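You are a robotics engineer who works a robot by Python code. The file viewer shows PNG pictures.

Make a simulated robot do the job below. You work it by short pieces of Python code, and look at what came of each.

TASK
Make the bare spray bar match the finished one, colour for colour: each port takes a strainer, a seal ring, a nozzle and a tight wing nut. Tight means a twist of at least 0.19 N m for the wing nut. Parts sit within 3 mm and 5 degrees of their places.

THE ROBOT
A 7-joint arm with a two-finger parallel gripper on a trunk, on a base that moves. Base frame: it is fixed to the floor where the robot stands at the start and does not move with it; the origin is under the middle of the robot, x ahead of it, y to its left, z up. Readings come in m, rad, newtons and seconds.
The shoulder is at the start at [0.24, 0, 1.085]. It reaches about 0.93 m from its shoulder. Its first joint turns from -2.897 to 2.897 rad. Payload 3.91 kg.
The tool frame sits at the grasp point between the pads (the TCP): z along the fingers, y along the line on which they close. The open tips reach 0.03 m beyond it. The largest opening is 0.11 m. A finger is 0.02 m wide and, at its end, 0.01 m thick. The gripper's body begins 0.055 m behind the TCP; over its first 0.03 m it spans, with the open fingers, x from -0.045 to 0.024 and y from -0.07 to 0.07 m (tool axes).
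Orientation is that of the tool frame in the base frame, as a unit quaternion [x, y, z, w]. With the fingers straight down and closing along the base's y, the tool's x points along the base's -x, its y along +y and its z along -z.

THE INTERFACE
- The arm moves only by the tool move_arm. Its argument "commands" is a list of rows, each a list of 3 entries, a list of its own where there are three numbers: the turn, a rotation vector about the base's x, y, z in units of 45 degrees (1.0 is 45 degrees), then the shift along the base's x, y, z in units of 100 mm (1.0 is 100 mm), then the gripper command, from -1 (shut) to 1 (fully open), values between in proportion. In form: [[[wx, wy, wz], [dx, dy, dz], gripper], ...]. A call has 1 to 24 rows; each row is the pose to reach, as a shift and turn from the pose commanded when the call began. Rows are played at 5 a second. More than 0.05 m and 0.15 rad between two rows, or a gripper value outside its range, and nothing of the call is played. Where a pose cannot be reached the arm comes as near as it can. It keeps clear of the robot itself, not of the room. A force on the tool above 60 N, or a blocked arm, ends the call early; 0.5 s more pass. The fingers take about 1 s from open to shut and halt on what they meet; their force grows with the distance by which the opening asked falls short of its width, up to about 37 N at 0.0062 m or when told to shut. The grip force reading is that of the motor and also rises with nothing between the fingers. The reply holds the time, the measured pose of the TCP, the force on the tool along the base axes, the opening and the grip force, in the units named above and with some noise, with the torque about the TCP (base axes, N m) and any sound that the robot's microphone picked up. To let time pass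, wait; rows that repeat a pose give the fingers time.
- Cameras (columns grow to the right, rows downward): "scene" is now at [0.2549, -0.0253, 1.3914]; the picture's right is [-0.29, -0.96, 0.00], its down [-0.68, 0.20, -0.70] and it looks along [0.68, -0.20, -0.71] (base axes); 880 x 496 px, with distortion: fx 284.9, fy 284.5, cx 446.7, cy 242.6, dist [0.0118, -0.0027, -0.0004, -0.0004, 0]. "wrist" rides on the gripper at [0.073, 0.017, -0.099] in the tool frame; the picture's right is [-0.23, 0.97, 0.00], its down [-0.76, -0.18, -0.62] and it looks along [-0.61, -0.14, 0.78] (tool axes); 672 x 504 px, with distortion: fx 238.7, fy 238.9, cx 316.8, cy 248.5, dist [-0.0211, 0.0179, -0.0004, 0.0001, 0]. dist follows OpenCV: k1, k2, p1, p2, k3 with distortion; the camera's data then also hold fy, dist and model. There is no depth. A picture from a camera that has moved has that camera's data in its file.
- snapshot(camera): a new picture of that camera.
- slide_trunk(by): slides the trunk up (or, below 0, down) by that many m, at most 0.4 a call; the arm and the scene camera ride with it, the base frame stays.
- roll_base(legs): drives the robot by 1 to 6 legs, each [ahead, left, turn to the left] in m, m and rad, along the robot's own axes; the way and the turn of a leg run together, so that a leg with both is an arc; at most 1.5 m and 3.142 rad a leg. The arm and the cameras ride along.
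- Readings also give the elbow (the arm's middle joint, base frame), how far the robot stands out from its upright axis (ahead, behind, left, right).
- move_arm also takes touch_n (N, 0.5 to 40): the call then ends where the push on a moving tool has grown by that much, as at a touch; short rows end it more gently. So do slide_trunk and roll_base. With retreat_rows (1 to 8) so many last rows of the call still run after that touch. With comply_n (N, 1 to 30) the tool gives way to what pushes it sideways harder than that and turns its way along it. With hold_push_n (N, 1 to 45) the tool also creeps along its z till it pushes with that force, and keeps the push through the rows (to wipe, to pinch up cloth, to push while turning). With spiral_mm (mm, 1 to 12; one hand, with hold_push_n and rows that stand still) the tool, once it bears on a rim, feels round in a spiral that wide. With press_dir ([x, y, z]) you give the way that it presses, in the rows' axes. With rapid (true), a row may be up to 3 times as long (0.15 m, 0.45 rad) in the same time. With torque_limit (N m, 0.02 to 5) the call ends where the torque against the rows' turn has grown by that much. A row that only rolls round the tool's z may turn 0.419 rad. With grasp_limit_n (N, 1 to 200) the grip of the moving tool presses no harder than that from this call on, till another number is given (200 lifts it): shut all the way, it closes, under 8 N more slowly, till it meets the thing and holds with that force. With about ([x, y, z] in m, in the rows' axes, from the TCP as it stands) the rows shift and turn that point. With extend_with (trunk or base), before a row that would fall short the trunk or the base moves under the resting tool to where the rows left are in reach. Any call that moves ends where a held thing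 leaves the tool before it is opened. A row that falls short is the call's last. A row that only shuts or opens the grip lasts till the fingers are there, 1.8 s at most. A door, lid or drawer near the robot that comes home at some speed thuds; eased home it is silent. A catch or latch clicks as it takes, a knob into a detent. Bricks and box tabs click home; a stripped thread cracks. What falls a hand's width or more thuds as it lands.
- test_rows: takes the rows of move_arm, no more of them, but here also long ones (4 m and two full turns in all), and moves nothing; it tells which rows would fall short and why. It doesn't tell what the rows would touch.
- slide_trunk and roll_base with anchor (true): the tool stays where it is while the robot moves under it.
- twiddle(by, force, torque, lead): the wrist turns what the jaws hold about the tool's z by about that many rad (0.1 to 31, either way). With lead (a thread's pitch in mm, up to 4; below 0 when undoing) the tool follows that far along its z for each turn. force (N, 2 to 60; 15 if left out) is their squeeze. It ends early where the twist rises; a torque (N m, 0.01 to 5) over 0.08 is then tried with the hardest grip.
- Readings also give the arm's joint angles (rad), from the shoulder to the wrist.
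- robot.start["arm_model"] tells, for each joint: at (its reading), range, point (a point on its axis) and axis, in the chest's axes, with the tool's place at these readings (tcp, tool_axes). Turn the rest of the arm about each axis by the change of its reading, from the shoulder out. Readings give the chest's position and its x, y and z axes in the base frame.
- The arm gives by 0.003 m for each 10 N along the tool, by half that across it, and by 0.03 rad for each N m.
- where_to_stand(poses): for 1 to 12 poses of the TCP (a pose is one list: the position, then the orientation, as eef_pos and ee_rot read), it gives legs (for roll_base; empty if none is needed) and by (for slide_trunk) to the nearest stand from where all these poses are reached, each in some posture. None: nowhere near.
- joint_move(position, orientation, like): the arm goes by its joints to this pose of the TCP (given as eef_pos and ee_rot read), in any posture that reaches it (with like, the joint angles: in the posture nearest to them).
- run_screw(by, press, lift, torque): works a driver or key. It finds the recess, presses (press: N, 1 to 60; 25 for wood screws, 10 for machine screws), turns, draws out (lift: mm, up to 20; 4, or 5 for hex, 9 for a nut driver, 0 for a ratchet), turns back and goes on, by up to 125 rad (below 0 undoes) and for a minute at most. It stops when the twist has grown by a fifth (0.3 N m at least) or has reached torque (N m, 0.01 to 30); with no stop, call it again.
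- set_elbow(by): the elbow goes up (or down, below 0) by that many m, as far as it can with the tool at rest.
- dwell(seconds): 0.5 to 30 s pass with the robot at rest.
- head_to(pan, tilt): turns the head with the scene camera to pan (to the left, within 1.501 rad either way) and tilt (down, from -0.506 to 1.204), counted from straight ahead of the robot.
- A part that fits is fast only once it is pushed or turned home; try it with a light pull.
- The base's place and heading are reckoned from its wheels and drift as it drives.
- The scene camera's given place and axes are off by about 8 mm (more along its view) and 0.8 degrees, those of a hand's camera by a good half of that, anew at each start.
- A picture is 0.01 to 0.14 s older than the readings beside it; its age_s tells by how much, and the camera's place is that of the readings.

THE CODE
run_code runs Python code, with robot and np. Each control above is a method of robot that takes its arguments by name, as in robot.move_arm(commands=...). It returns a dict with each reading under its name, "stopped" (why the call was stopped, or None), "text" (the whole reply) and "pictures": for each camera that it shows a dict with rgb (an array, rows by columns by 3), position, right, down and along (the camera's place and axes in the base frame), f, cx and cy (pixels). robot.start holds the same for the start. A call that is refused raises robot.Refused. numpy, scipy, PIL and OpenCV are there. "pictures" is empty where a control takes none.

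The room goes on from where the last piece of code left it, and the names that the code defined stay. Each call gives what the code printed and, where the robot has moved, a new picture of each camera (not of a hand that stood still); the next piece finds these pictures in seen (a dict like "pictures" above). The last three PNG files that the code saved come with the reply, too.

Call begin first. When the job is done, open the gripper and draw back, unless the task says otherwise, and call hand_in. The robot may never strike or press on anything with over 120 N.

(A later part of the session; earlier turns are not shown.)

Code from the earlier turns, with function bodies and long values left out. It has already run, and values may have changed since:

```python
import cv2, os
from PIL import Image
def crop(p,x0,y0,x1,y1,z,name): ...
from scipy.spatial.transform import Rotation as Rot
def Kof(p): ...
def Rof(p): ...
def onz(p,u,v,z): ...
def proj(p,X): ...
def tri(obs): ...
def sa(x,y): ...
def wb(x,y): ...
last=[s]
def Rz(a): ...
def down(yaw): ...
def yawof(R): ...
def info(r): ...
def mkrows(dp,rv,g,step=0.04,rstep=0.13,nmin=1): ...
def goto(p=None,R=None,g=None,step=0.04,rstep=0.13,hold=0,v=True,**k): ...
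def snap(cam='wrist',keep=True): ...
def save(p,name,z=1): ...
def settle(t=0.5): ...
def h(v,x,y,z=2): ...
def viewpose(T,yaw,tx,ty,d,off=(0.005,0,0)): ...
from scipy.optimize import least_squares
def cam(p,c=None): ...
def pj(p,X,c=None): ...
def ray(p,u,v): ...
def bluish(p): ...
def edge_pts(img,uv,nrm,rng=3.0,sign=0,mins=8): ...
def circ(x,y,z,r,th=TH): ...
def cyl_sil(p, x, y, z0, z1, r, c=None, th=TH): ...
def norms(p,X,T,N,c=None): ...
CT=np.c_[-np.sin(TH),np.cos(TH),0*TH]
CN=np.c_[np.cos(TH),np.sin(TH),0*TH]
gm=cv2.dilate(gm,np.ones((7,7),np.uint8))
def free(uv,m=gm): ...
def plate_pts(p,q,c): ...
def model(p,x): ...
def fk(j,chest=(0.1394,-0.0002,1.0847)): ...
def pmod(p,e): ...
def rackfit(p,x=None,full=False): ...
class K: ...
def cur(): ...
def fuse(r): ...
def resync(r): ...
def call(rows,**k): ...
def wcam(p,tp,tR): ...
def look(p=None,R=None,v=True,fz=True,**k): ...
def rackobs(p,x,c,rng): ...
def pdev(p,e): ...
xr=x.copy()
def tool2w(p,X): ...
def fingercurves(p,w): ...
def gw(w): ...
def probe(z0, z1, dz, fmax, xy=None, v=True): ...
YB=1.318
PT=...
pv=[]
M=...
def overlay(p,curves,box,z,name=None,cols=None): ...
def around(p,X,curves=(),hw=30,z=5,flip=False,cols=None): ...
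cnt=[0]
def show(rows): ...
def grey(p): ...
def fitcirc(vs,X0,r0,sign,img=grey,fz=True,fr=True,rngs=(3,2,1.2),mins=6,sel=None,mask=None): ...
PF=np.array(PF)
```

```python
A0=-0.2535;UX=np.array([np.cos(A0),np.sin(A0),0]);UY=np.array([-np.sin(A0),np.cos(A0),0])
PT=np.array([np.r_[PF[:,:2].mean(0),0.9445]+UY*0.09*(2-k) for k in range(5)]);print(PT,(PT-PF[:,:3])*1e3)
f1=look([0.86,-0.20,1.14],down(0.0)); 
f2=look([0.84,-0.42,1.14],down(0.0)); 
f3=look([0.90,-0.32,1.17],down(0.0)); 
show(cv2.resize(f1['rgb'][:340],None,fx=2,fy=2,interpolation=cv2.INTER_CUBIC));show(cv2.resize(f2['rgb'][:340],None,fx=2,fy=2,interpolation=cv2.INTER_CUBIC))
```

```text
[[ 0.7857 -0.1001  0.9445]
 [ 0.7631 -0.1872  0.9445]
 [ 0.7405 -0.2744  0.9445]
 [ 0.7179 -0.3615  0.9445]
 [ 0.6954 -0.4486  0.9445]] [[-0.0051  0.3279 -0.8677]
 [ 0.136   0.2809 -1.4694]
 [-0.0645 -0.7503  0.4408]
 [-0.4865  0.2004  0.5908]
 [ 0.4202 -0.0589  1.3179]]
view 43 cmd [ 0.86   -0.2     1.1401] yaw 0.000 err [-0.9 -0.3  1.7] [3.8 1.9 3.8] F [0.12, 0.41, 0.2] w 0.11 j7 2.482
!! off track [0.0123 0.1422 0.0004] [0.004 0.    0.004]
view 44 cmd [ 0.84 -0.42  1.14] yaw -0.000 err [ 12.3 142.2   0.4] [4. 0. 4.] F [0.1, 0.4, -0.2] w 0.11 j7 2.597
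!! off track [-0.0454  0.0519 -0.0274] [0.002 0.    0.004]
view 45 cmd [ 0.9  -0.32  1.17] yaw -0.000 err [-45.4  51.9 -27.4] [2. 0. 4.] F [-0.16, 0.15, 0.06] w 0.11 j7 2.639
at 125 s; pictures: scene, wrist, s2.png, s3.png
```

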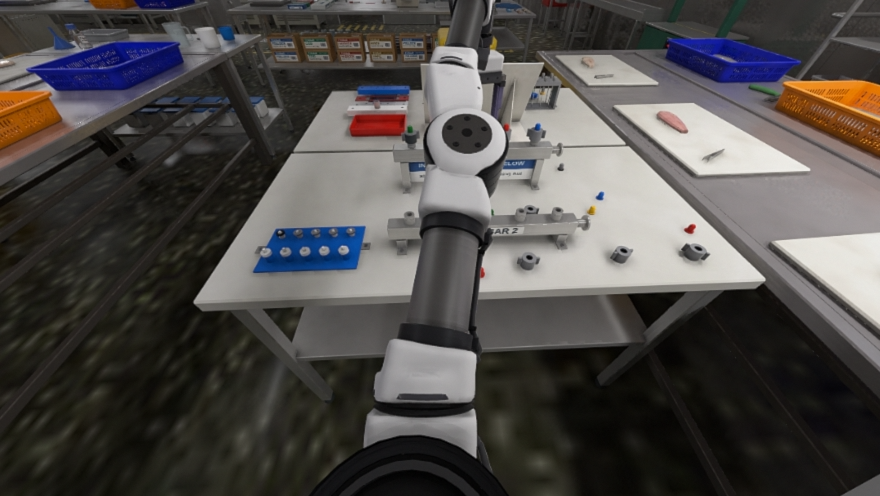

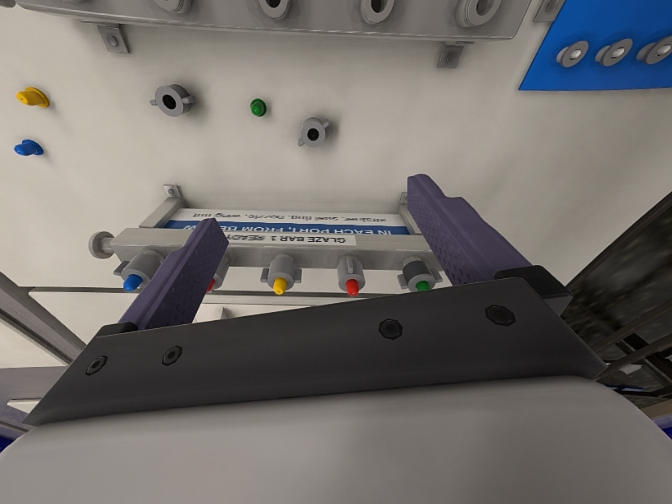

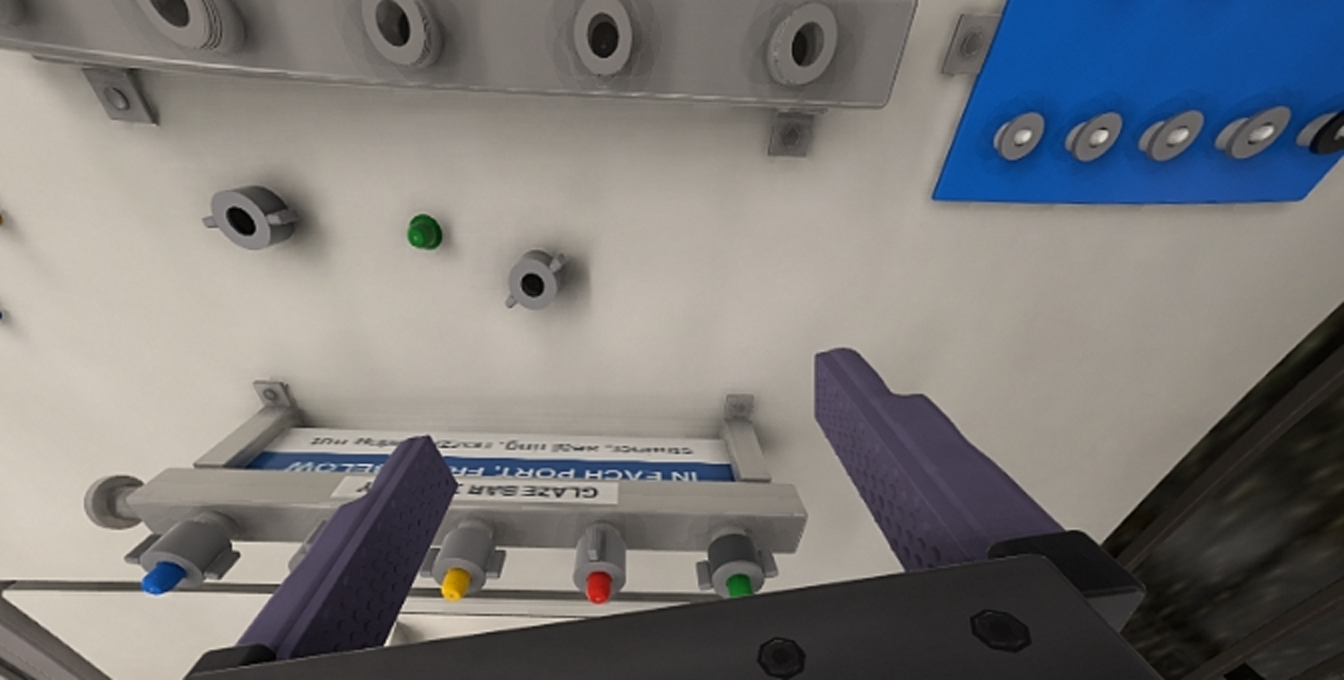

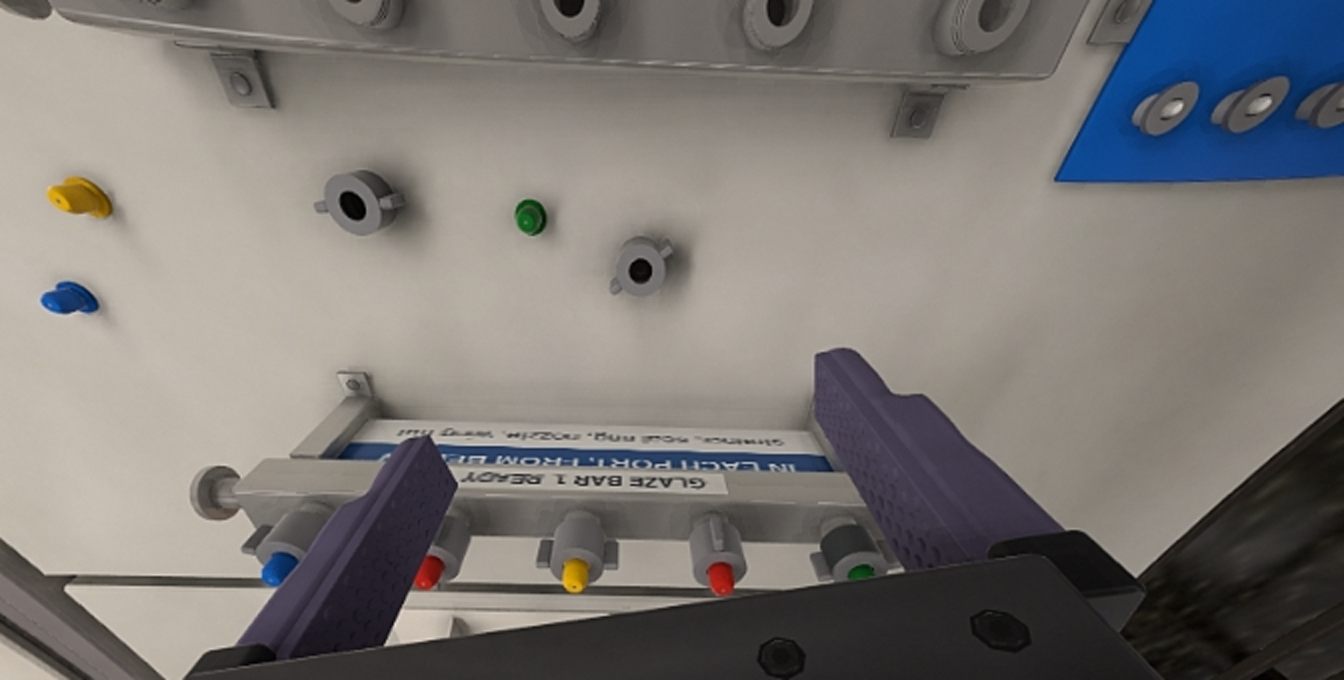

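```python
print(last[0]['text'][:200])
class Short(Exception): pass
def call(rows,**k):
    r=robot.move_arm(commands=rows,**k); last[0]=r
    if r['stopped'] or any(q in k for q in('hold_push_n','comply_n')): resync(r)
    else:
        K.p=K.p+np.array(rows[-1][1])/10;K.R=Rot.from_rotvec(np.array(rows[-1][0])*np.pi/4)*K.R
        e=np.array(r['eef_pos'])-K.p; er=(Rot.from_quat(r['ee_rot'])*K.R.inv()).as_rotvec()
        if np.linalg.norm(e)>0.009 or np.linalg.norm(er)>0.04:
            resync(r); raise Short(str(e)+str(er)+r['text'])
    return r
resync(settle())
ST=np.c_[xr[13:23].reshape(5,2),np.full(5,0.8847)];RG=np.c_[xr[26:36].reshape(5,2),np.full(5,0.872)]
look([0.78,-0.15,1.10],down(0.5));look([0.78,0.0,1.08],down(YB));look([0.81,0.1,1.0])
# tool leaned so that the camera is low and sees the parts from the side
sv=[]
for T in (ST[2],RG[2]):
    R=down(YB)*Rot.from_rotvec([0,-0.45,0]); 
    p=T-R.apply([0,0,0.075])+[0,0,0.0]
    sv.append(look(p,R)); print(cam(sv[-1])[0]-T)
show([[around(sv[0],ST[2],hw=30,z=10,flip=True),around(sv[0],ST[1],hw=30,z=10,flip=True)],[around(sv[1],RG[2],hw=30,z=10,flip=True),around(sv[1],RG[1],hw=30,z=10,flip=True)]])
```

```text
time_s: 125.0
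eef_pos: [0.8546, -0.2681, 1.1426]
ee_rot: [-0.002, 1.0, 0.001, 0.0]
contact_force: [0.6, 0.2, 0.4]
mean force: [-0.16, 0.15, 0.06]
torque: [0.02, 0.04, 0.03]
width: 0.11
finger_force: 0
view 46 cmd [ 0.7796 -0.1495  1.0994] yaw 0.499 err [-0.2  0.4 -0.4] [-0.5  0.3 -0.2] F [-0.23, -0.29, 0.0] w 0.11 j7 1.682
view 47 cmd [0.78 0.   1.08] yaw 1.314 err [0.1 0.  0. ] [ 1.1  2.2 -4.6] F [0.18, -0.51, 0.06] w 0.11 j7 1.096
view 48 cmd [0.8099 0.1    0.9994] yaw 1.313 err [-0.3  0.  -1.7] [ 0.7  1.6 -3.2] F [0.4, -0.38, -0.14] w 0.11 j7 1.304
view 49 cmd [0.7927 0.1224 0.9525] yaw 1.318 err [0.9 0.2 1. ] [-2.6 -3.  -1. ] F [-0.22, -0.18, 0.09] w 0.11 j7 1.077
[-0.0528 -0.1244  0.1191]
view 50 cmd [0.8696 0.1023 0.9397] yaw 1.318 err [-0.1 -0.1  0.7] [-2.8 -3.2 -1.1] F [0.24, -0.07, -0.36] w 0.11 j7 1.192
[-0.053  -0.1245  0.119 ]
at 135 s; pictures: scene, wrist, s4.png
```

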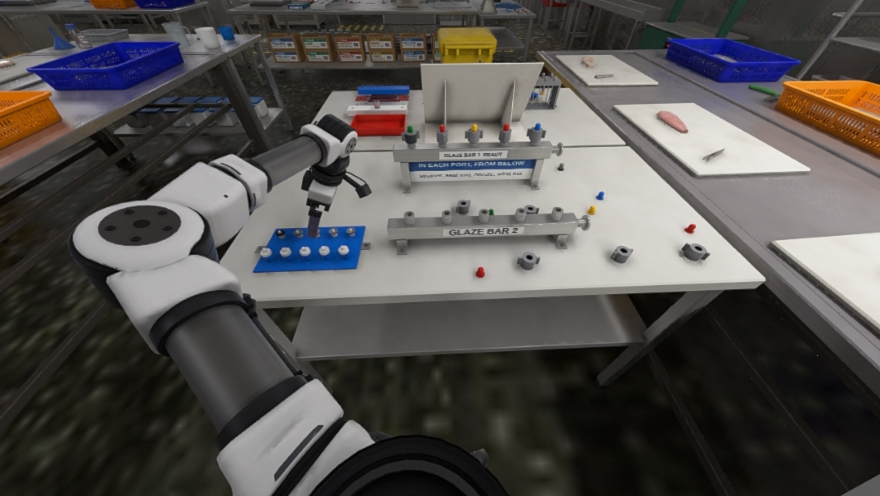

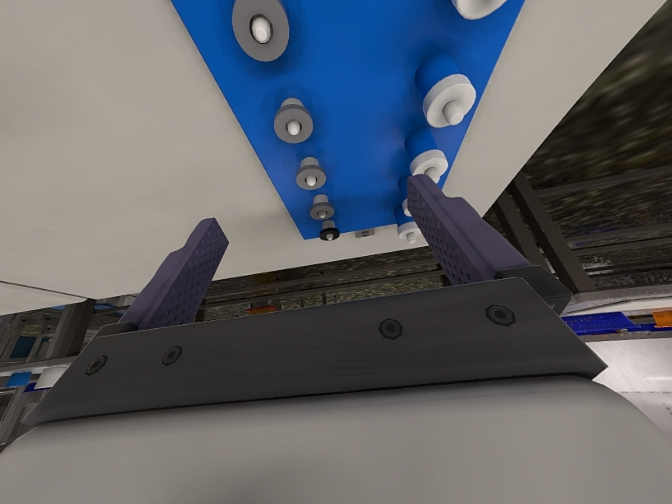

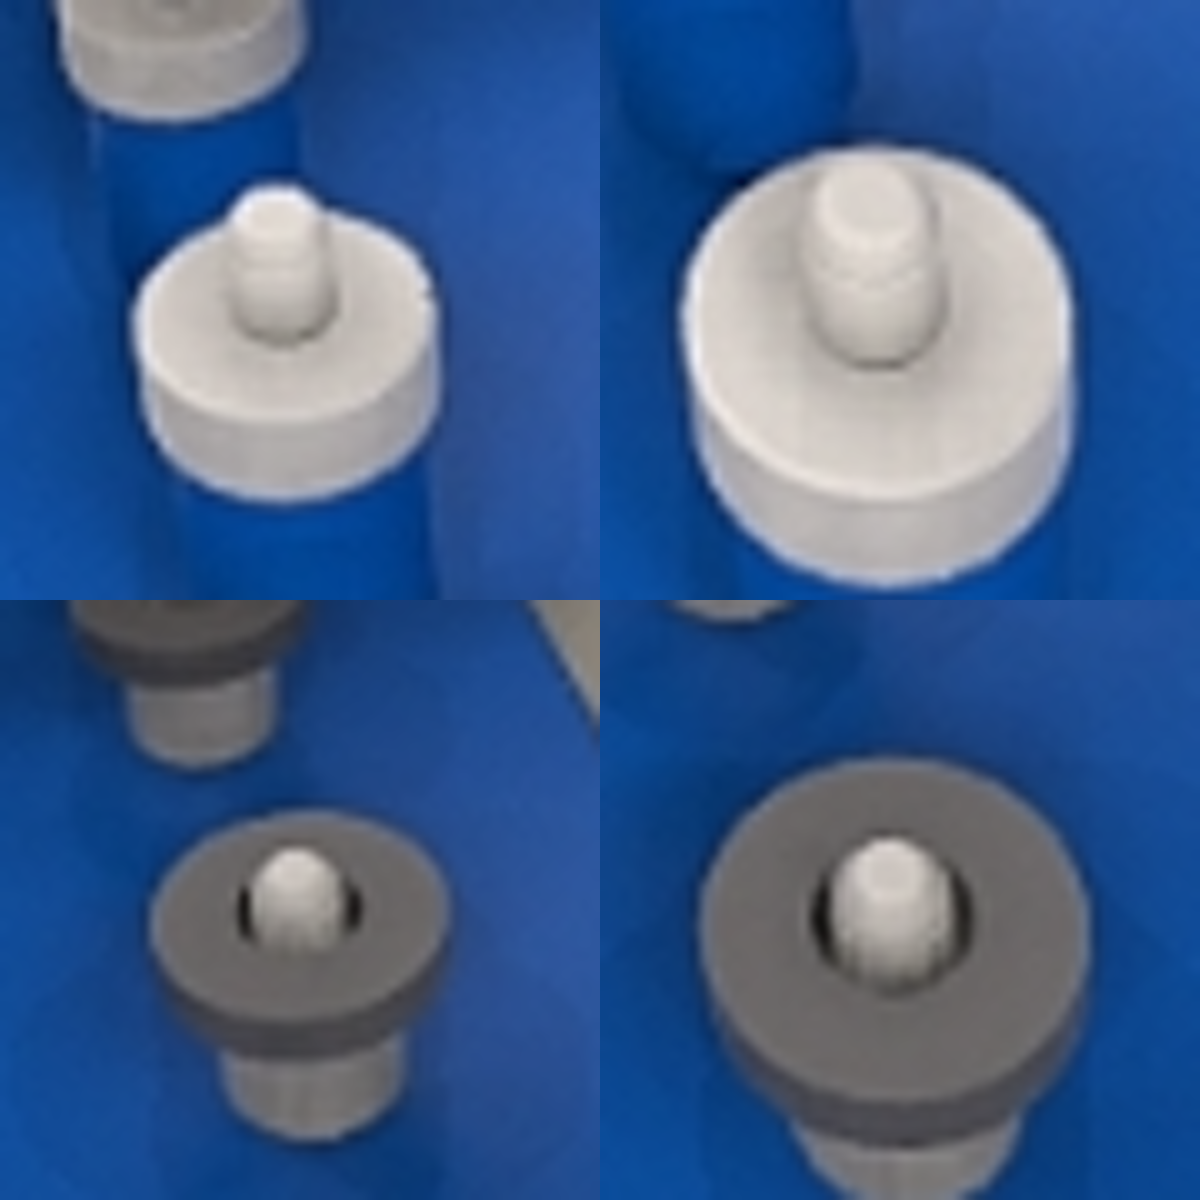

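```python
look([0.82,0.08,1.04],down(YB));
look([PT[0,0],PT[0,1],1.03],down(YB),g=-1)
look([PT[0,0],PT[0,1],0.99],down(YB))
probe(0.979,0.970,0.0006,4)
look([PT[0,0],PT[0,1],1.03],g=gw(0.04))
w=look([ST[0,0],ST[0,1],1.03],down(YB))
w=look([ST[0,0],ST[0,1],0.94],down(YB))
show(around(w,ST[0],[cyl_sil(w,*ST[0,:2],0.8766,0.8847,0.0109)],hw=60,z=8))
```

```text
view 51 cmd [0.8203 0.0804 1.04  ] yaw 1.318 err [2.  2.1 0. ] [ 3.1 -4.   0.2] F [0.24, -0.32, -0.2] w 0.11 j7 1.297
view 52 cmd [ 0.7856 -0.1002  1.0302] yaw 1.318 err [-0.6 -0.5  1. ] [-2.4  0.3  1.6] F [-0.03, -0.17, 0.29] w 0.0 j7 0.906
view 53 cmd [ 0.7857 -0.1001  0.9901] yaw 1.318 err [0.3 0.2 1. ] [-2.5  0.3  1.6] F [0.17, -0.57, -0.37] w 0.0 j7 0.888
z 0.9790 meas 0.9800 F [-0.07 -0.02 -0.32] [0.02, 0.0, 0.0] w 0.0 
z 0.9784 meas 0.9782 F [-0.26  0.13 -0.33] [0.0, 0.02, -0.02] w 0.0 
z 0.9778 meas 0.9783 F [ 0.02 -0.12  0.15] [-0.02, -0.01, 0.02] w 0.0 
z 0.9772 meas 0.9775 F [-0.39 -0.35 -0.28] [0.01, 0.01, -0.02] w 0.0 
z 0.9766 meas 0.9775 F [0.05 0.32 0.04] [0.0, 0.02, 0.02] w 0.0 
z 0.9760 meas 0.9755 F [ 0.04 -0.05  0.08] [0.03, -0.02, -0.02] w 0.0 
z 0.9754 meas 0.9755 F [-0.13  0.31  1.97] [0.0, 0.01, -0.01] w 0.0 
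z 0.9748 meas 0.9755 F [0.31 0.03 2.51] [-0.01, -0.01, -0.01] w 0.0 
z 0.9742 meas 0.9755 F [ 0.74 -0.11  4.26] [0.05, -0.01, -0.01] w 0.0 
view 54 cmd [ 0.7857 -0.1     1.03  ] yaw 1.318 err [0.1 0.9 0.3] [-2.2  0.3  1.4] F [-0.39, 0.22, -0.04] w 0.0398 j7 0.908
view 55 cmd [0.7782 0.067  1.0301] yaw 1.318 err [ 0.2 -0.3  1.2] [-2.9 -2.2  1.6] F [0.08, 0.1, 0.19] w 0.0398 j7 1.182
view 56 cmd [0.7782 0.0671 0.94  ] yaw 1.318 err [0.6 0.1 0.3] [-4.3 -3.3  1.6] F [0.3, -0.1, -0.21] w 0.0398 j7 1.147
at 153 s; pictures: scene, wrist, s5.png
```

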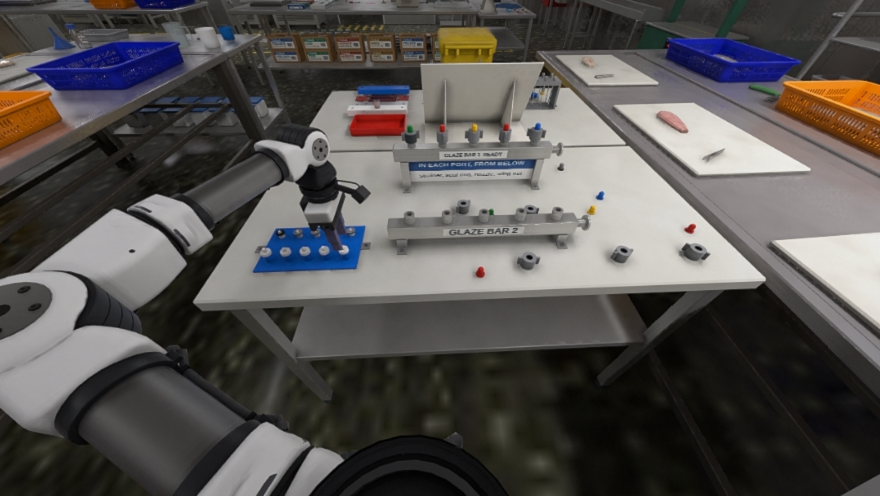

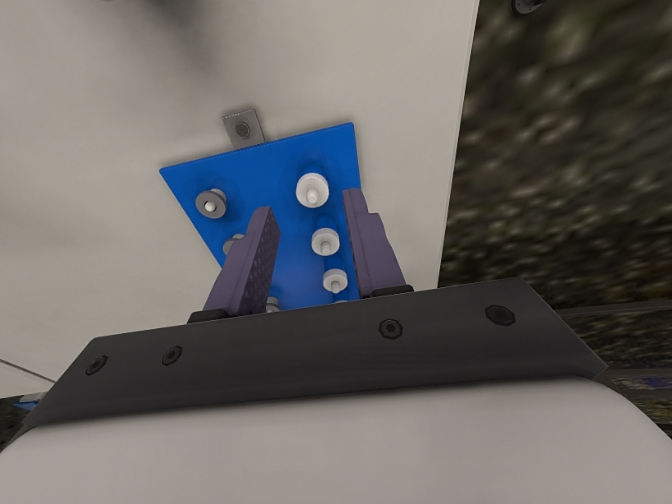

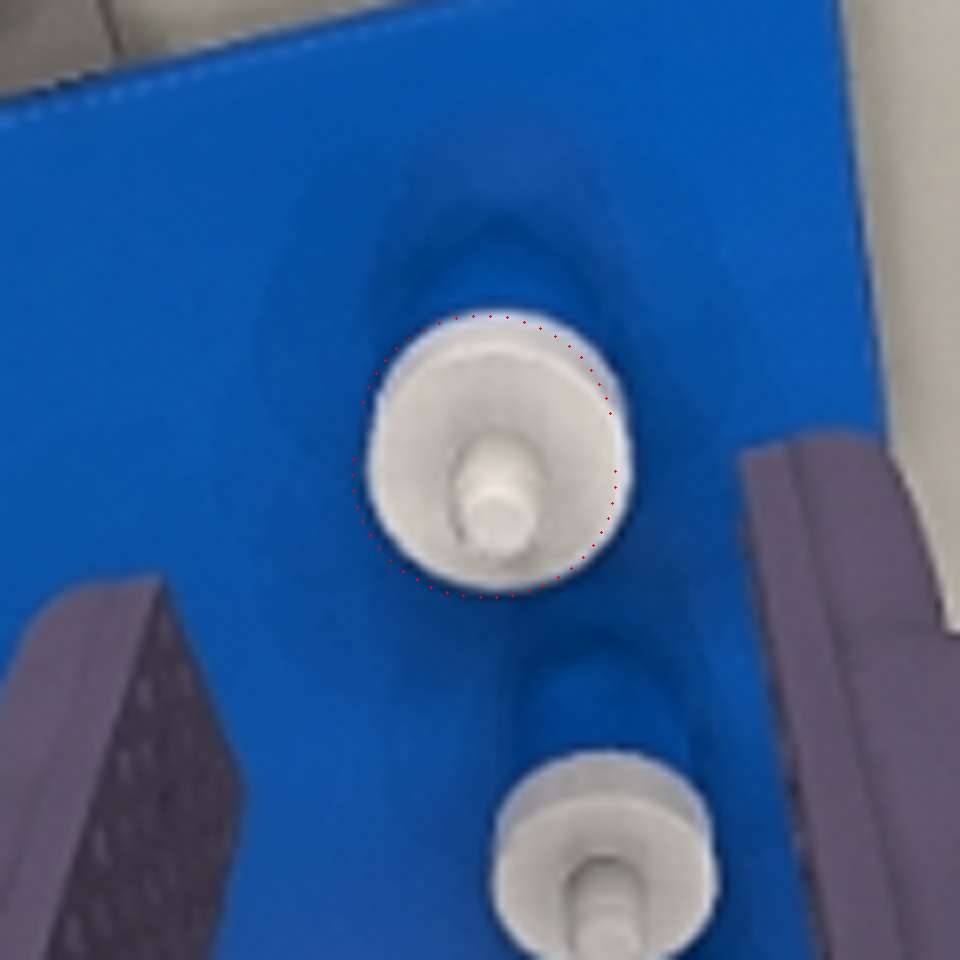

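```python
def red(p): return p['rgb'][...,0].astype(float)
def fitsil(p,X0,z0,z1,r,sign,img=red,fr=False,rngs=(4,2,1.2),mins=15,sel=None):
    q=np.r_[X0[:2],r].astype(float);n_=3 if fr else 2
    for rng in rngs:
        uv,n=norms(p,cyl_sil(p,q[0],q[1],z0,z1,q[2]),CT,CN);off,ok,_=edge_pts(img(p),uv,n,rng,sign,mins)
        if sel is not None:
            d=q[:2]-cam(p)[0][:2];d/=np.linalg.norm(d);ok&=sel(CN[:,:2]@d)
        o=uv+n*off[:,None]
        def rs(y):
            w=q.copy();w[:n_]=y;return ((pj(p,cyl_sil(p,w[0],w[1],z0,z1,w[2]))-o)*n).sum(1)[ok]
        f=least_squares(rs,q[:n_],x_scale=0.001,loss='soft_l1',f_scale=0.25);q[:n_]=f.x
    return q,float(np.sqrt(np.mean(f.fun**2))),len(f.fun)
q,e,n=fitsil(w,ST[0],0.8766,0.8847,0.0109,-1,fr=True);print(q,e,n,(q[:2]-ST[0,:2])*1e3)
w=look([q[0],q[1],0.92],down(YB))
q,e,n=fitsil(w,q,0.8766,0.8847,0.0109,-1,fr=True);print(q,e,n,(q[:2]-ST[0,:2])*1e3)
a=around(w,ST[0],[cyl_sil(w,*q[:2],0.8766,0.8847,0.0109)],hw=50,z=5)
w1=look([q[0],q[1],0.9093],step=0.01)
b=around(w1,ST[0],[],hw=50,z=5)
r=goto(g=-1,hold=6,grasp_limit_n=20)
w2=look();c=around(w2,ST[0],[],hw=50,z=5)
show([a,b,c])
```

```text
[0.7768 0.0672 0.0108] 0.1028466970780499 48 [-1.4068  0.072 ]
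view 57 cmd [0.7768 0.0672 0.9201] yaw 1.318 err [0.6 0.4 1. ] [-2.9 -2.2  1.7] F [0.19, 0.18, -0.19] w 0.0398 j7 1.138
[0.7769 0.0671 0.0108] 0.12012055390681624 48 [-1.2384 -0.0182]
view 58 cmd [0.777  0.067  0.9093] yaw 1.318 err [ 0.6 -0.4  0. ] [-2.7 -2.1  1.5] F [0.06, -0.18, 0.07] w 0.0398 j7 1.136
t=158.3 pos [0.7776 0.0666 0.9094] yaw 1.320 F [0.3, 0.4, 0.5] T [0.02, -0.02, -0.01] w 0.021 ff 17.7 stop None
view 59 cmd [0.777  0.067  0.9093] yaw 1.318 err [ 0.6 -0.4  0.1] [-2.7 -2.1  1.5] F [-0.25, 0.12, 0.02] w 0.021 j7 1.136
at 159 s; pictures: scene, wrist, s6.png
```

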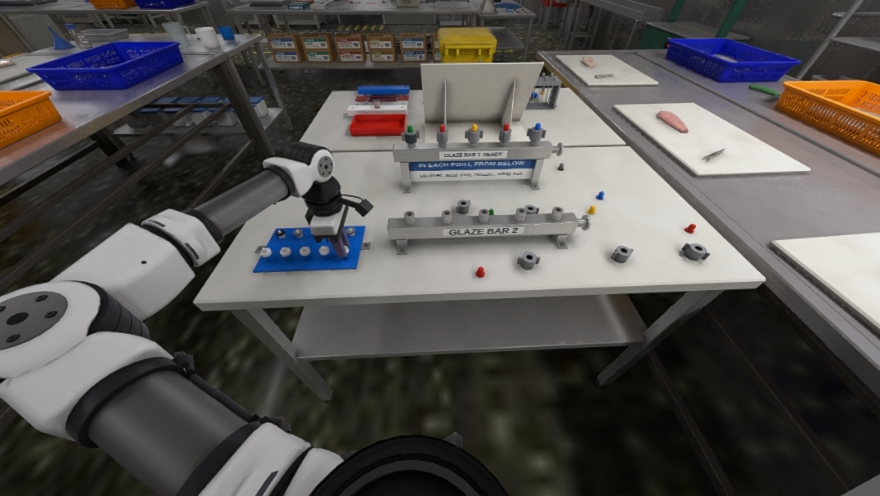

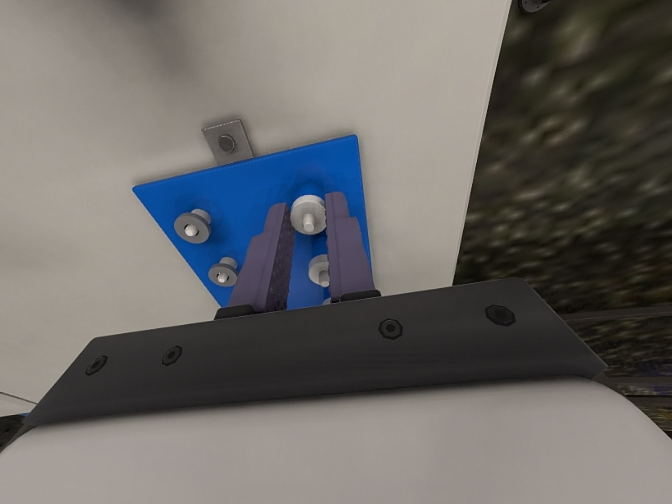

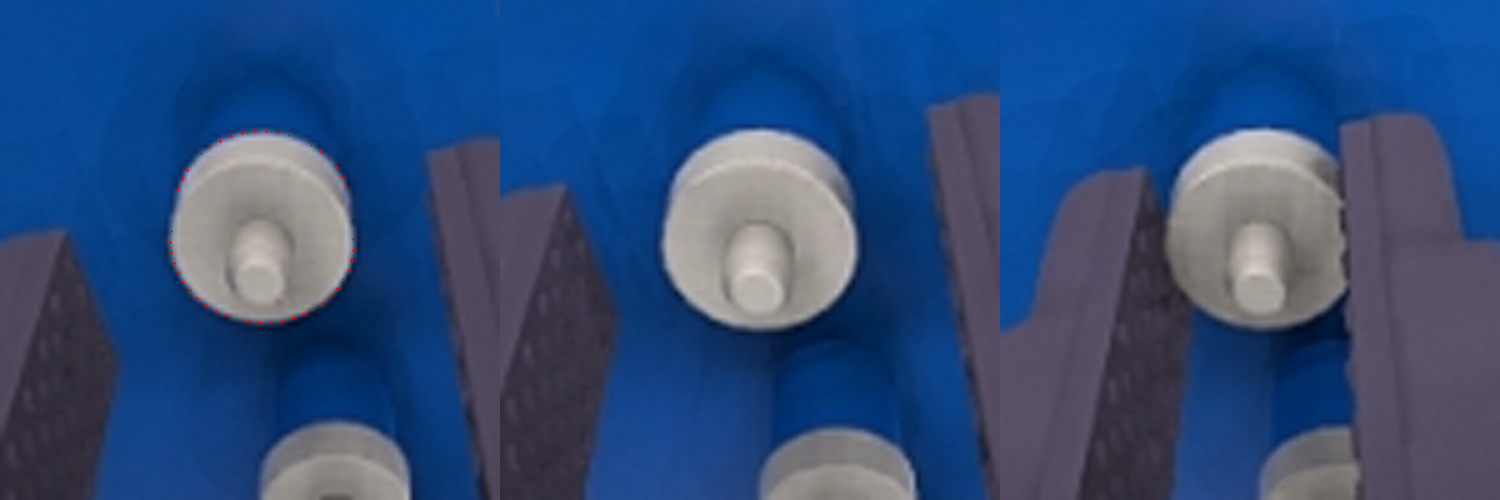

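```python
x0,y0=K.p[:2]
w3=look([x0,y0,0.92],step=0.004);w4=look([x0,y0,0.96],step=0.01)
w5=look([x0,y0,1.03])
w6=look([0.70,-0.06,1.12]);sc=snap('scene',keep=False)
tc=lambda p,d=0.027:tool2w(p,[0,0,d])
show([around(p,tc(p),[],hw=40,z=5) for p in (w3,w4,w6)])
u,v=proj(sc,tc(w6))[0].astype(int);crop(sc,u-40,v-40,u+40,v+40,8,'sc.png')
```

```text
view 60 cmd [0.777  0.0671 0.92  ] yaw 1.318 err [0.6 0.8 0.2] [-2.5 -1.9  1.4] F [-0.04, -0.25, -0.45] w 0.021 j7 1.14
view 61 cmd [0.777  0.0671 0.96  ] yaw 1.318 err [0.4 0.4 0.2] [-2.3 -1.8  1.3] F [-0.44, 0.36, -0.27] w 0.021 j7 1.152
view 62 cmd [0.7771 0.067  1.03  ] yaw 1.319 err [ 1.6 -0.2 -0.7] [-2.2 -1.7  1.3] F [-0.24, 0.14, 0.02] w 0.021 j7 1.178
view 63 cmd [ 0.7001 -0.0599  1.12  ] yaw 1.319 err [ 1.2  1.5 -0.8] [-0.6 -0.4  2.7] F [0.4, -0.52, 0.07] w 0.021 j7 0.833
at 165 s; pictures: scene, wrist, s7.png, sc.png
```

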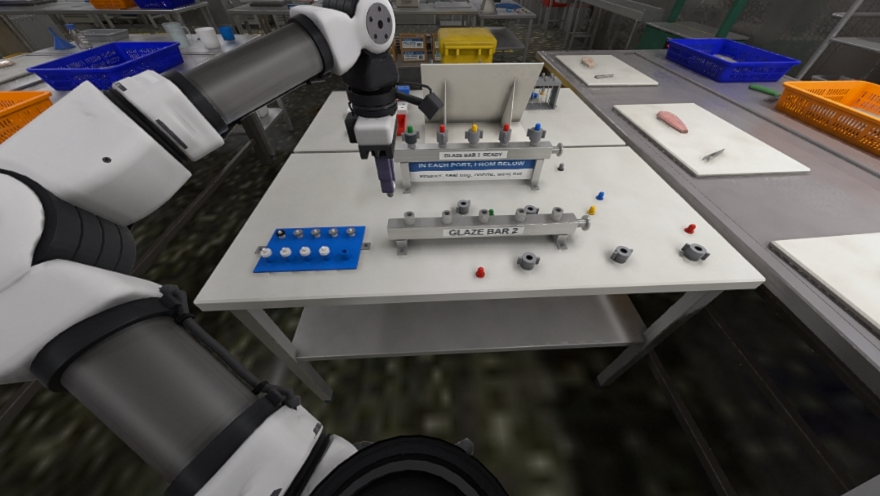

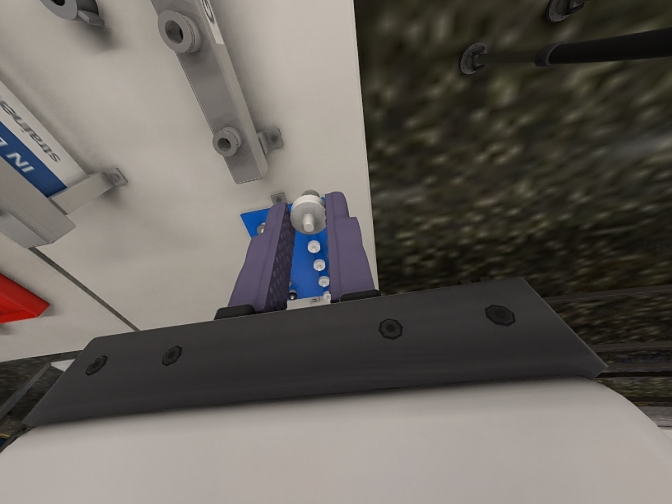

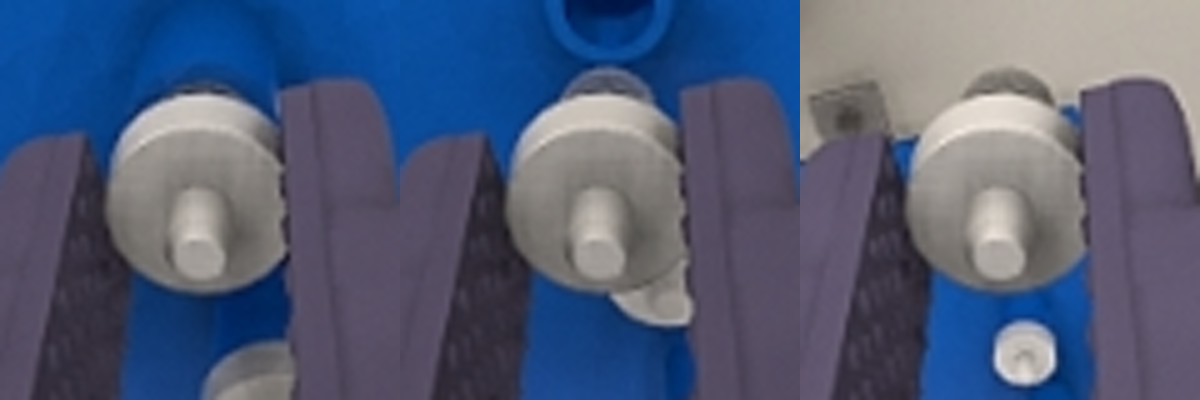

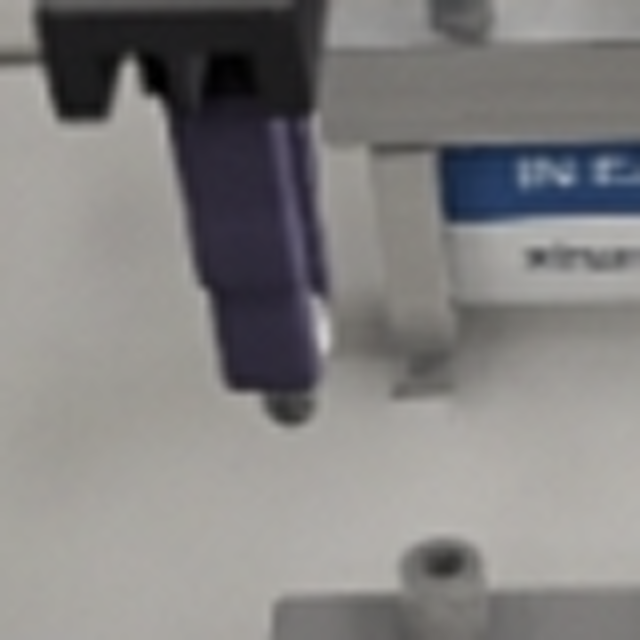

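```python
def inhand(p,d0,d1,r,sign=-1,img=red,sel=lambda c:np.abs(c)>0.55,**k):
    z=p['cp'][2];q,e,n=fitsil(p,p['cp'],z-d1,z-d0,r,sign,img,sel=sel,**k)
    return p['cR'].inv().apply(np.r_[q[:2],z-d1]-p['cp']),e,n
for p in (w2,w3,w4): print(inhand(p,0.0246,0.0327,0.0108,rngs=(2,1.2)))
IH=inhand(w4,0.0246,0.0327,0.0108,rngs=(2,1.2))[0]
def seeport(k,z,yaw=YB,xy=None):
    xy=PT[k] if xy is None else xy
    w=look([xy[0],xy[1],z],down(yaw));q,e,n=fitcirc([w],np.r_[xy[:2],0.9447],0.0069,1,fz=False)
    print('port',k,q,round(e,2),n,np.round((q[:2]-PT[k,:2])*1e3,2));return w,q
wa,qa=seeport(0,1.045);wb_,qb=seeport(0,1.028)
show([around(p,q[:3],[circ(*q)],hw=50,z=6) for p,q in((wa,qa),(wb_,qb))])
```

```text
(array([-0.0001,  0.0002,  0.0327]), 0.1284608424556442, 30)
(array([-0.    ,  0.0002,  0.0327]), 0.10943400599507916, 29)
(array([-0.    ,  0.0002,  0.0327]), 0.13526491339494315, 22)
view 64 cmd [ 0.7856 -0.1001  1.0449] yaw 1.318 err [-0.7  0.  -0.9] [9.5 0.1 1.7] F [0.12, -0.41, -0.08] w 0.021 j7 0.909
port 0 [ 0.7855 -0.1007  0.9447  0.0069] 0.08 48 [-0.12 -0.59]
view 65 cmd [ 0.7857 -0.1001  1.028 ] yaw 1.318 err [1.3 0.4 0.3] [9.5 0.1 1.7] F [0.36, 0.17, -0.26] w 0.021 j7 0.904
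port 0 [ 0.7847 -0.1007  0.9447  0.0068] 0.09 48 [-0.97 -0.61]
at 168 s; pictures: scene, wrist, s8.png
```

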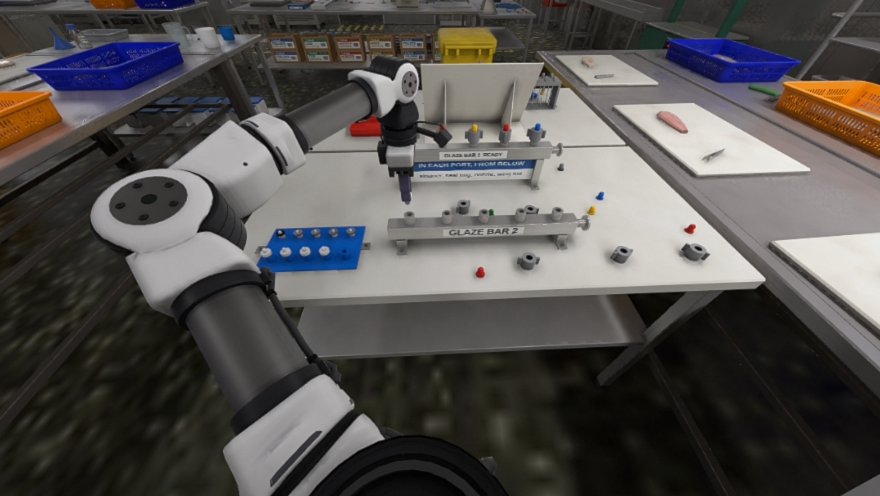

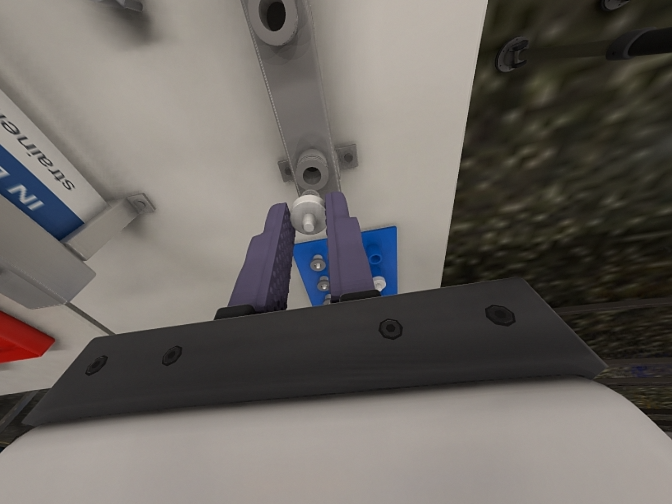

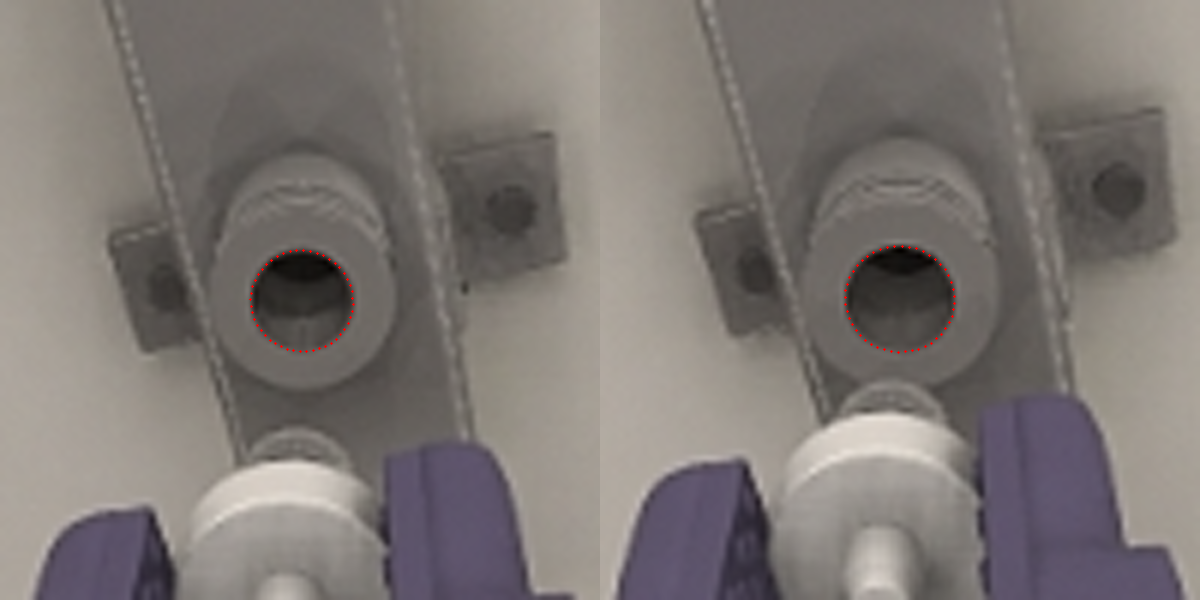

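```python
def steps(xy,zs,fmax,flat=4,v=True):
    for z in zs:
        r=goto([xy[0],xy[1],z],hold=3,v=False,step=0.004)
        F=np.array(r.get('mean force',r['contact_force']))
        if v: print('  z %.4f meas %.4f F'%(z,r['eef_pos'][2]),F,'w',r['width'],r['stopped'] or '')
        if F[2]>fmax or np.linalg.norm(F[:2])>flat or r['stopped']: return z,F,True
    return z,F,False
t=qb[:2]-K.R.apply(IH)[:2]
w=look([t[0],t[1],1.008],step=0.01);a=around(w,tc(w,0.04),hw=50,z=6)
print(steps(t,[1.001,0.998,0.996,0.993,0.988,0.982,0.979,0.978,0.977,0.9763,0.9756,0.975],2.0))
w=look(fz=False);show([a,around(w,tc(w,0.04),hw=50,z=6)])
```

```text
view 66 cmd [ 0.7849 -0.1008  1.008 ] yaw 1.318 err [0.9 0.9 0.1] [9.  0.1 1.6] F [-0.1, 0.01, -0.26] w 0.021 j7 0.892
  z 1.0010 meas 1.0006 F [ 0.06  0.07 -0.2 ] w 0.021 
  z 0.9980 meas 0.9974 F [-0.21  0.31 -0.46] w 0.021 
  z 0.9960 meas 0.9963 F [ 0.02 -0.07 -0.15] w 0.021 
  z 0.9930 meas 0.9927 F [ 0.38  0.62 -0.02] w 0.021 
  z 0.9880 meas 0.9877 F [0.38 0.16 0.02] w 0.021 
  z 0.9820 meas 0.9821 F [ 0.04  0.19 -0.22] w 0.021 
  z 0.9790 meas 0.9791 F [ 1.15 -0.29 -0.02] w 0.021 
  z 0.9780 meas 0.9784 F [ 0.29 -0.05 -0.25] w 0.021 
  z 0.9770 meas 0.9766 F [-0.18 -0.07  0.12] w 0.021 
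  z 0.9763 meas 0.9765 F [ 0.12 -0.1   2.3 ] w 0.021 
(0.9763, array([ 0.12, -0.1 ,  2.3 ]), True)
view 67 cmd [ 0.7848 -0.1008  0.9763] yaw 1.318 err [1.2 0.1 0.2] [ 4.6 -0.7  1.6] F [0.32, -0.23, 2.39] w 0.021 j7 0.876
at 180 s; pictures: scene, wrist, s9.png
```

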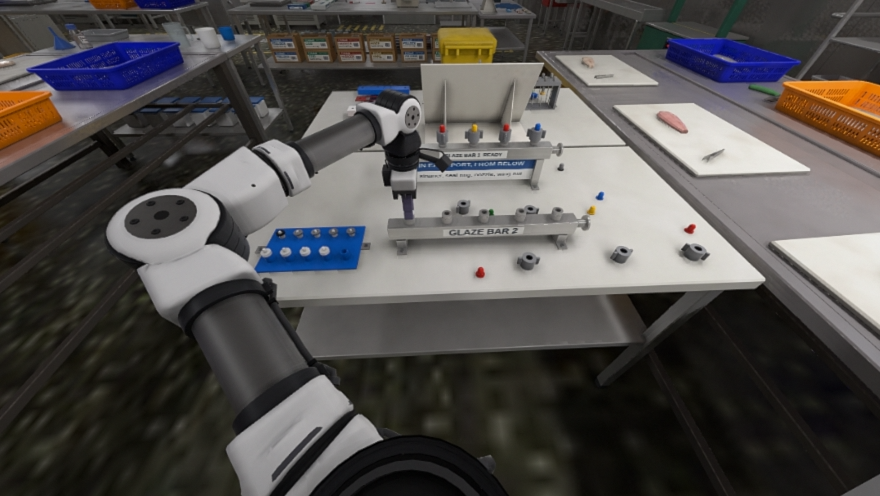

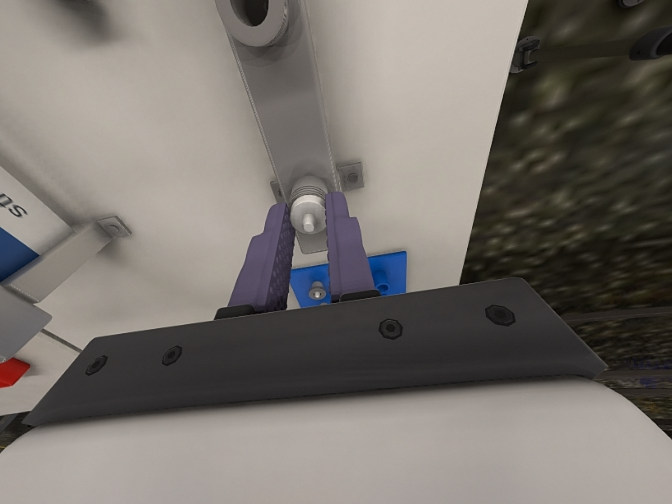

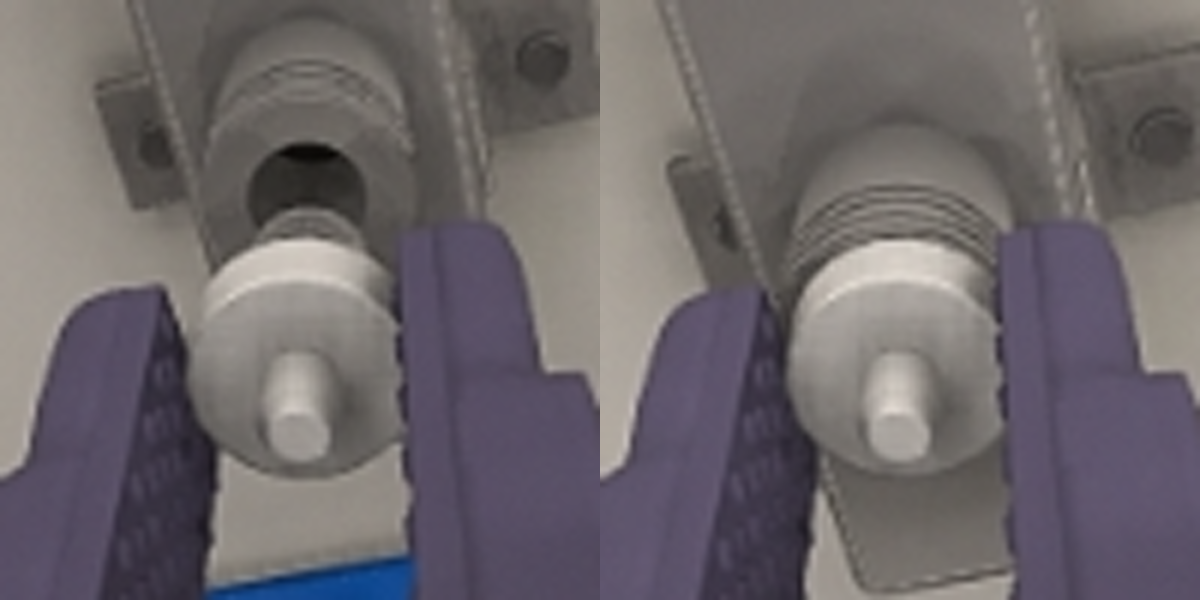

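```python
def release(wd=0.036,up=0.012):
    x,y,z=K.p; goto(g=gw(wd),hold=5,v=False); goto([x,y,z+up],step=0.004,v=False)
release();w=look([K.p[0],K.p[1],1.005]);im1=around(w,PT[0]+[0,0,.004],hw=40,z=6)
def pick_strainer(i):
    goto([K.p[0],K.p[1],1.03],v=False)
    goto([ST[i,0],ST[i,1],1.03],down(YB),g=gw(0.04),v=False)
    w=look([ST[i,0],ST[i,1],0.94]);q,e,n=fitsil(w,ST[i],0.8766,0.8847,0.0108,-1);print(' str',q,round(e,2),n,(q[:2]-ST[i,:2])*1e3);assert e<0.4 and n>35
    w=look([q[0],q[1],0.922]);q,e,n=fitsil(w,q,0.8766,0.8847,0.0108,-1);print(' str',q,round(e,2),n,(q[:2]-ST[i,:2])*1e3);assert e<0.4 and n>35
    goto([q[0],q[1],0.9093],step=0.005,v=False)
    r=goto(g=-1,hold=7,grasp_limit_n=20);assert 0.019<r['width']<0.023
    goto([q[0],q[1],0.92],step=0.004,v=False);w=look([q[0],q[1],0.945],step=0.01)
    ih=inhand(w,0.0246,0.0327,0.0108,rngs=(2,1.2));print(' inhand',ih);assert ih[1]<0.5 and 0.019<w['w']<0.023
    goto([q[0],q[1],1.045],v=False)
    return ih[0],around(w,tc(w),hw=40,z=6)
def put_strainer(k,ih):
    goto([PT[k,0],PT[k,1],1.055],down(YB),v=False)
    w,q=seeport(k,1.03)
    t=q[:2]-K.R.apply(ih)[:2]
    goto([t[0],t[1],1.005],step=0.01,v=False)
    z,F,hit=steps(t,[0.999,0.997,0.995,0.990,0.982,0.9785,0.9775,0.9768,0.9761,0.9754],1.3)
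    assert hit and z<0.979,(z,F)
    release();w=look([K.p[0],K.p[1],1.005]);return around(w,PT[k]+[0,0,.004],hw=40,z=6)
ih,im2=pick_strainer(1);im3=put_strainer(1,ih);show([im1,im2,im3])
```

```text
view 68 cmd [ 0.7848 -0.1008  1.005 ] yaw 1.318 err [-0.   0.9 -0.5] [ 4.4 -0.7  1.6] F [0.19, -0.05, -0.28] w 0.0357 j7 0.887
view 69 cmd [0.7893 0.1104 0.9399] yaw 1.318 err [-0.2 -1.4 -1.7] [ 5.4 -0.7  4.4] F [0.08, 0.16, -0.2] w 0.0399 j7 1.246
 str [0.7893 0.1114 0.0108] 0.17 48 [-0.0521  0.9364]
view 70 cmd [0.7893 0.1114 0.922 ] yaw 1.318 err [-0.1  0.2  0.5] [ 5.1 -0.7  4.2] F [0.43, -0.56, -0.02] w 0.0399 j7 1.244
 str [0.7896 0.1106 0.0108] 0.16 48 [0.2258 0.1771]
t=192.4 pos [0.7895 0.1108 0.909 ] yaw 1.323 F [0.3, 0.3, -0.1] T [0.0, -0.03, -0.01] w 0.0207 ff 18.2 stop None
view 71 cmd [0.7895 0.1106 0.945 ] yaw 1.319 err [-0.8  0.1 -0.6] [ 4.9 -0.6  4. ] F [0.18, 0.21, -0.04] w 0.0207 j7 1.251
 inhand (array([0.0001, 0.    , 0.0327]), 0.28004892895124733, 25)
view 72 cmd [ 0.763  -0.1873  1.03  ] yaw 1.318 err [-0.9 -0.3 -0.4] [ 2.2  6.6 -5.2] F [0.12, 0.3, -0.26] w 0.0207 j7 0.756
port 1 [ 0.7629 -0.187   0.9447  0.0068] 0.1 48 [-0.22  0.3 ]
  z 0.9990 meas 0.9971 F [ 0.2   0.19 -0.24] w 0.0207 
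  z 0.9970 meas 0.9971 F [ 0.03  0.04 -0.17] w 0.0207 
  z 0.9950 meas 0.9942 F [ 0.08  0.02 -0.19] w 0.0207 
  z 0.9900 meas 0.9895 F [ 0.14 -0.31  0.19] w 0.0207 
  z 0.9820 meas 0.9825 F [ 0.11 -0.35 -0.08] w 0.0207 
  z 0.9785 meas 0.9784 F [ 0.15 -0.21 -0.21] w 0.0207 
  z 0.9775 meas 0.9770 F [-0.15  0.13 -0.1 ] w 0.0207 
  z 0.9768 meas 0.9770 F [-0.24  0.14  0.08] w 0.0207 
  z 0.9761 meas 0.9767 F [ 0.49 -0.11  1.81] w 0.0207 
view 73 cmd [ 0.7629 -0.1869  1.005 ] yaw 1.318 err [ 1.   0.5 -0.4] [ 1.8  3.6 -5. ] F [0.04, 0.33, 0.19] w 0.0357 j7 0.745
at 213 s; pictures: scene, wrist, s10.png
```

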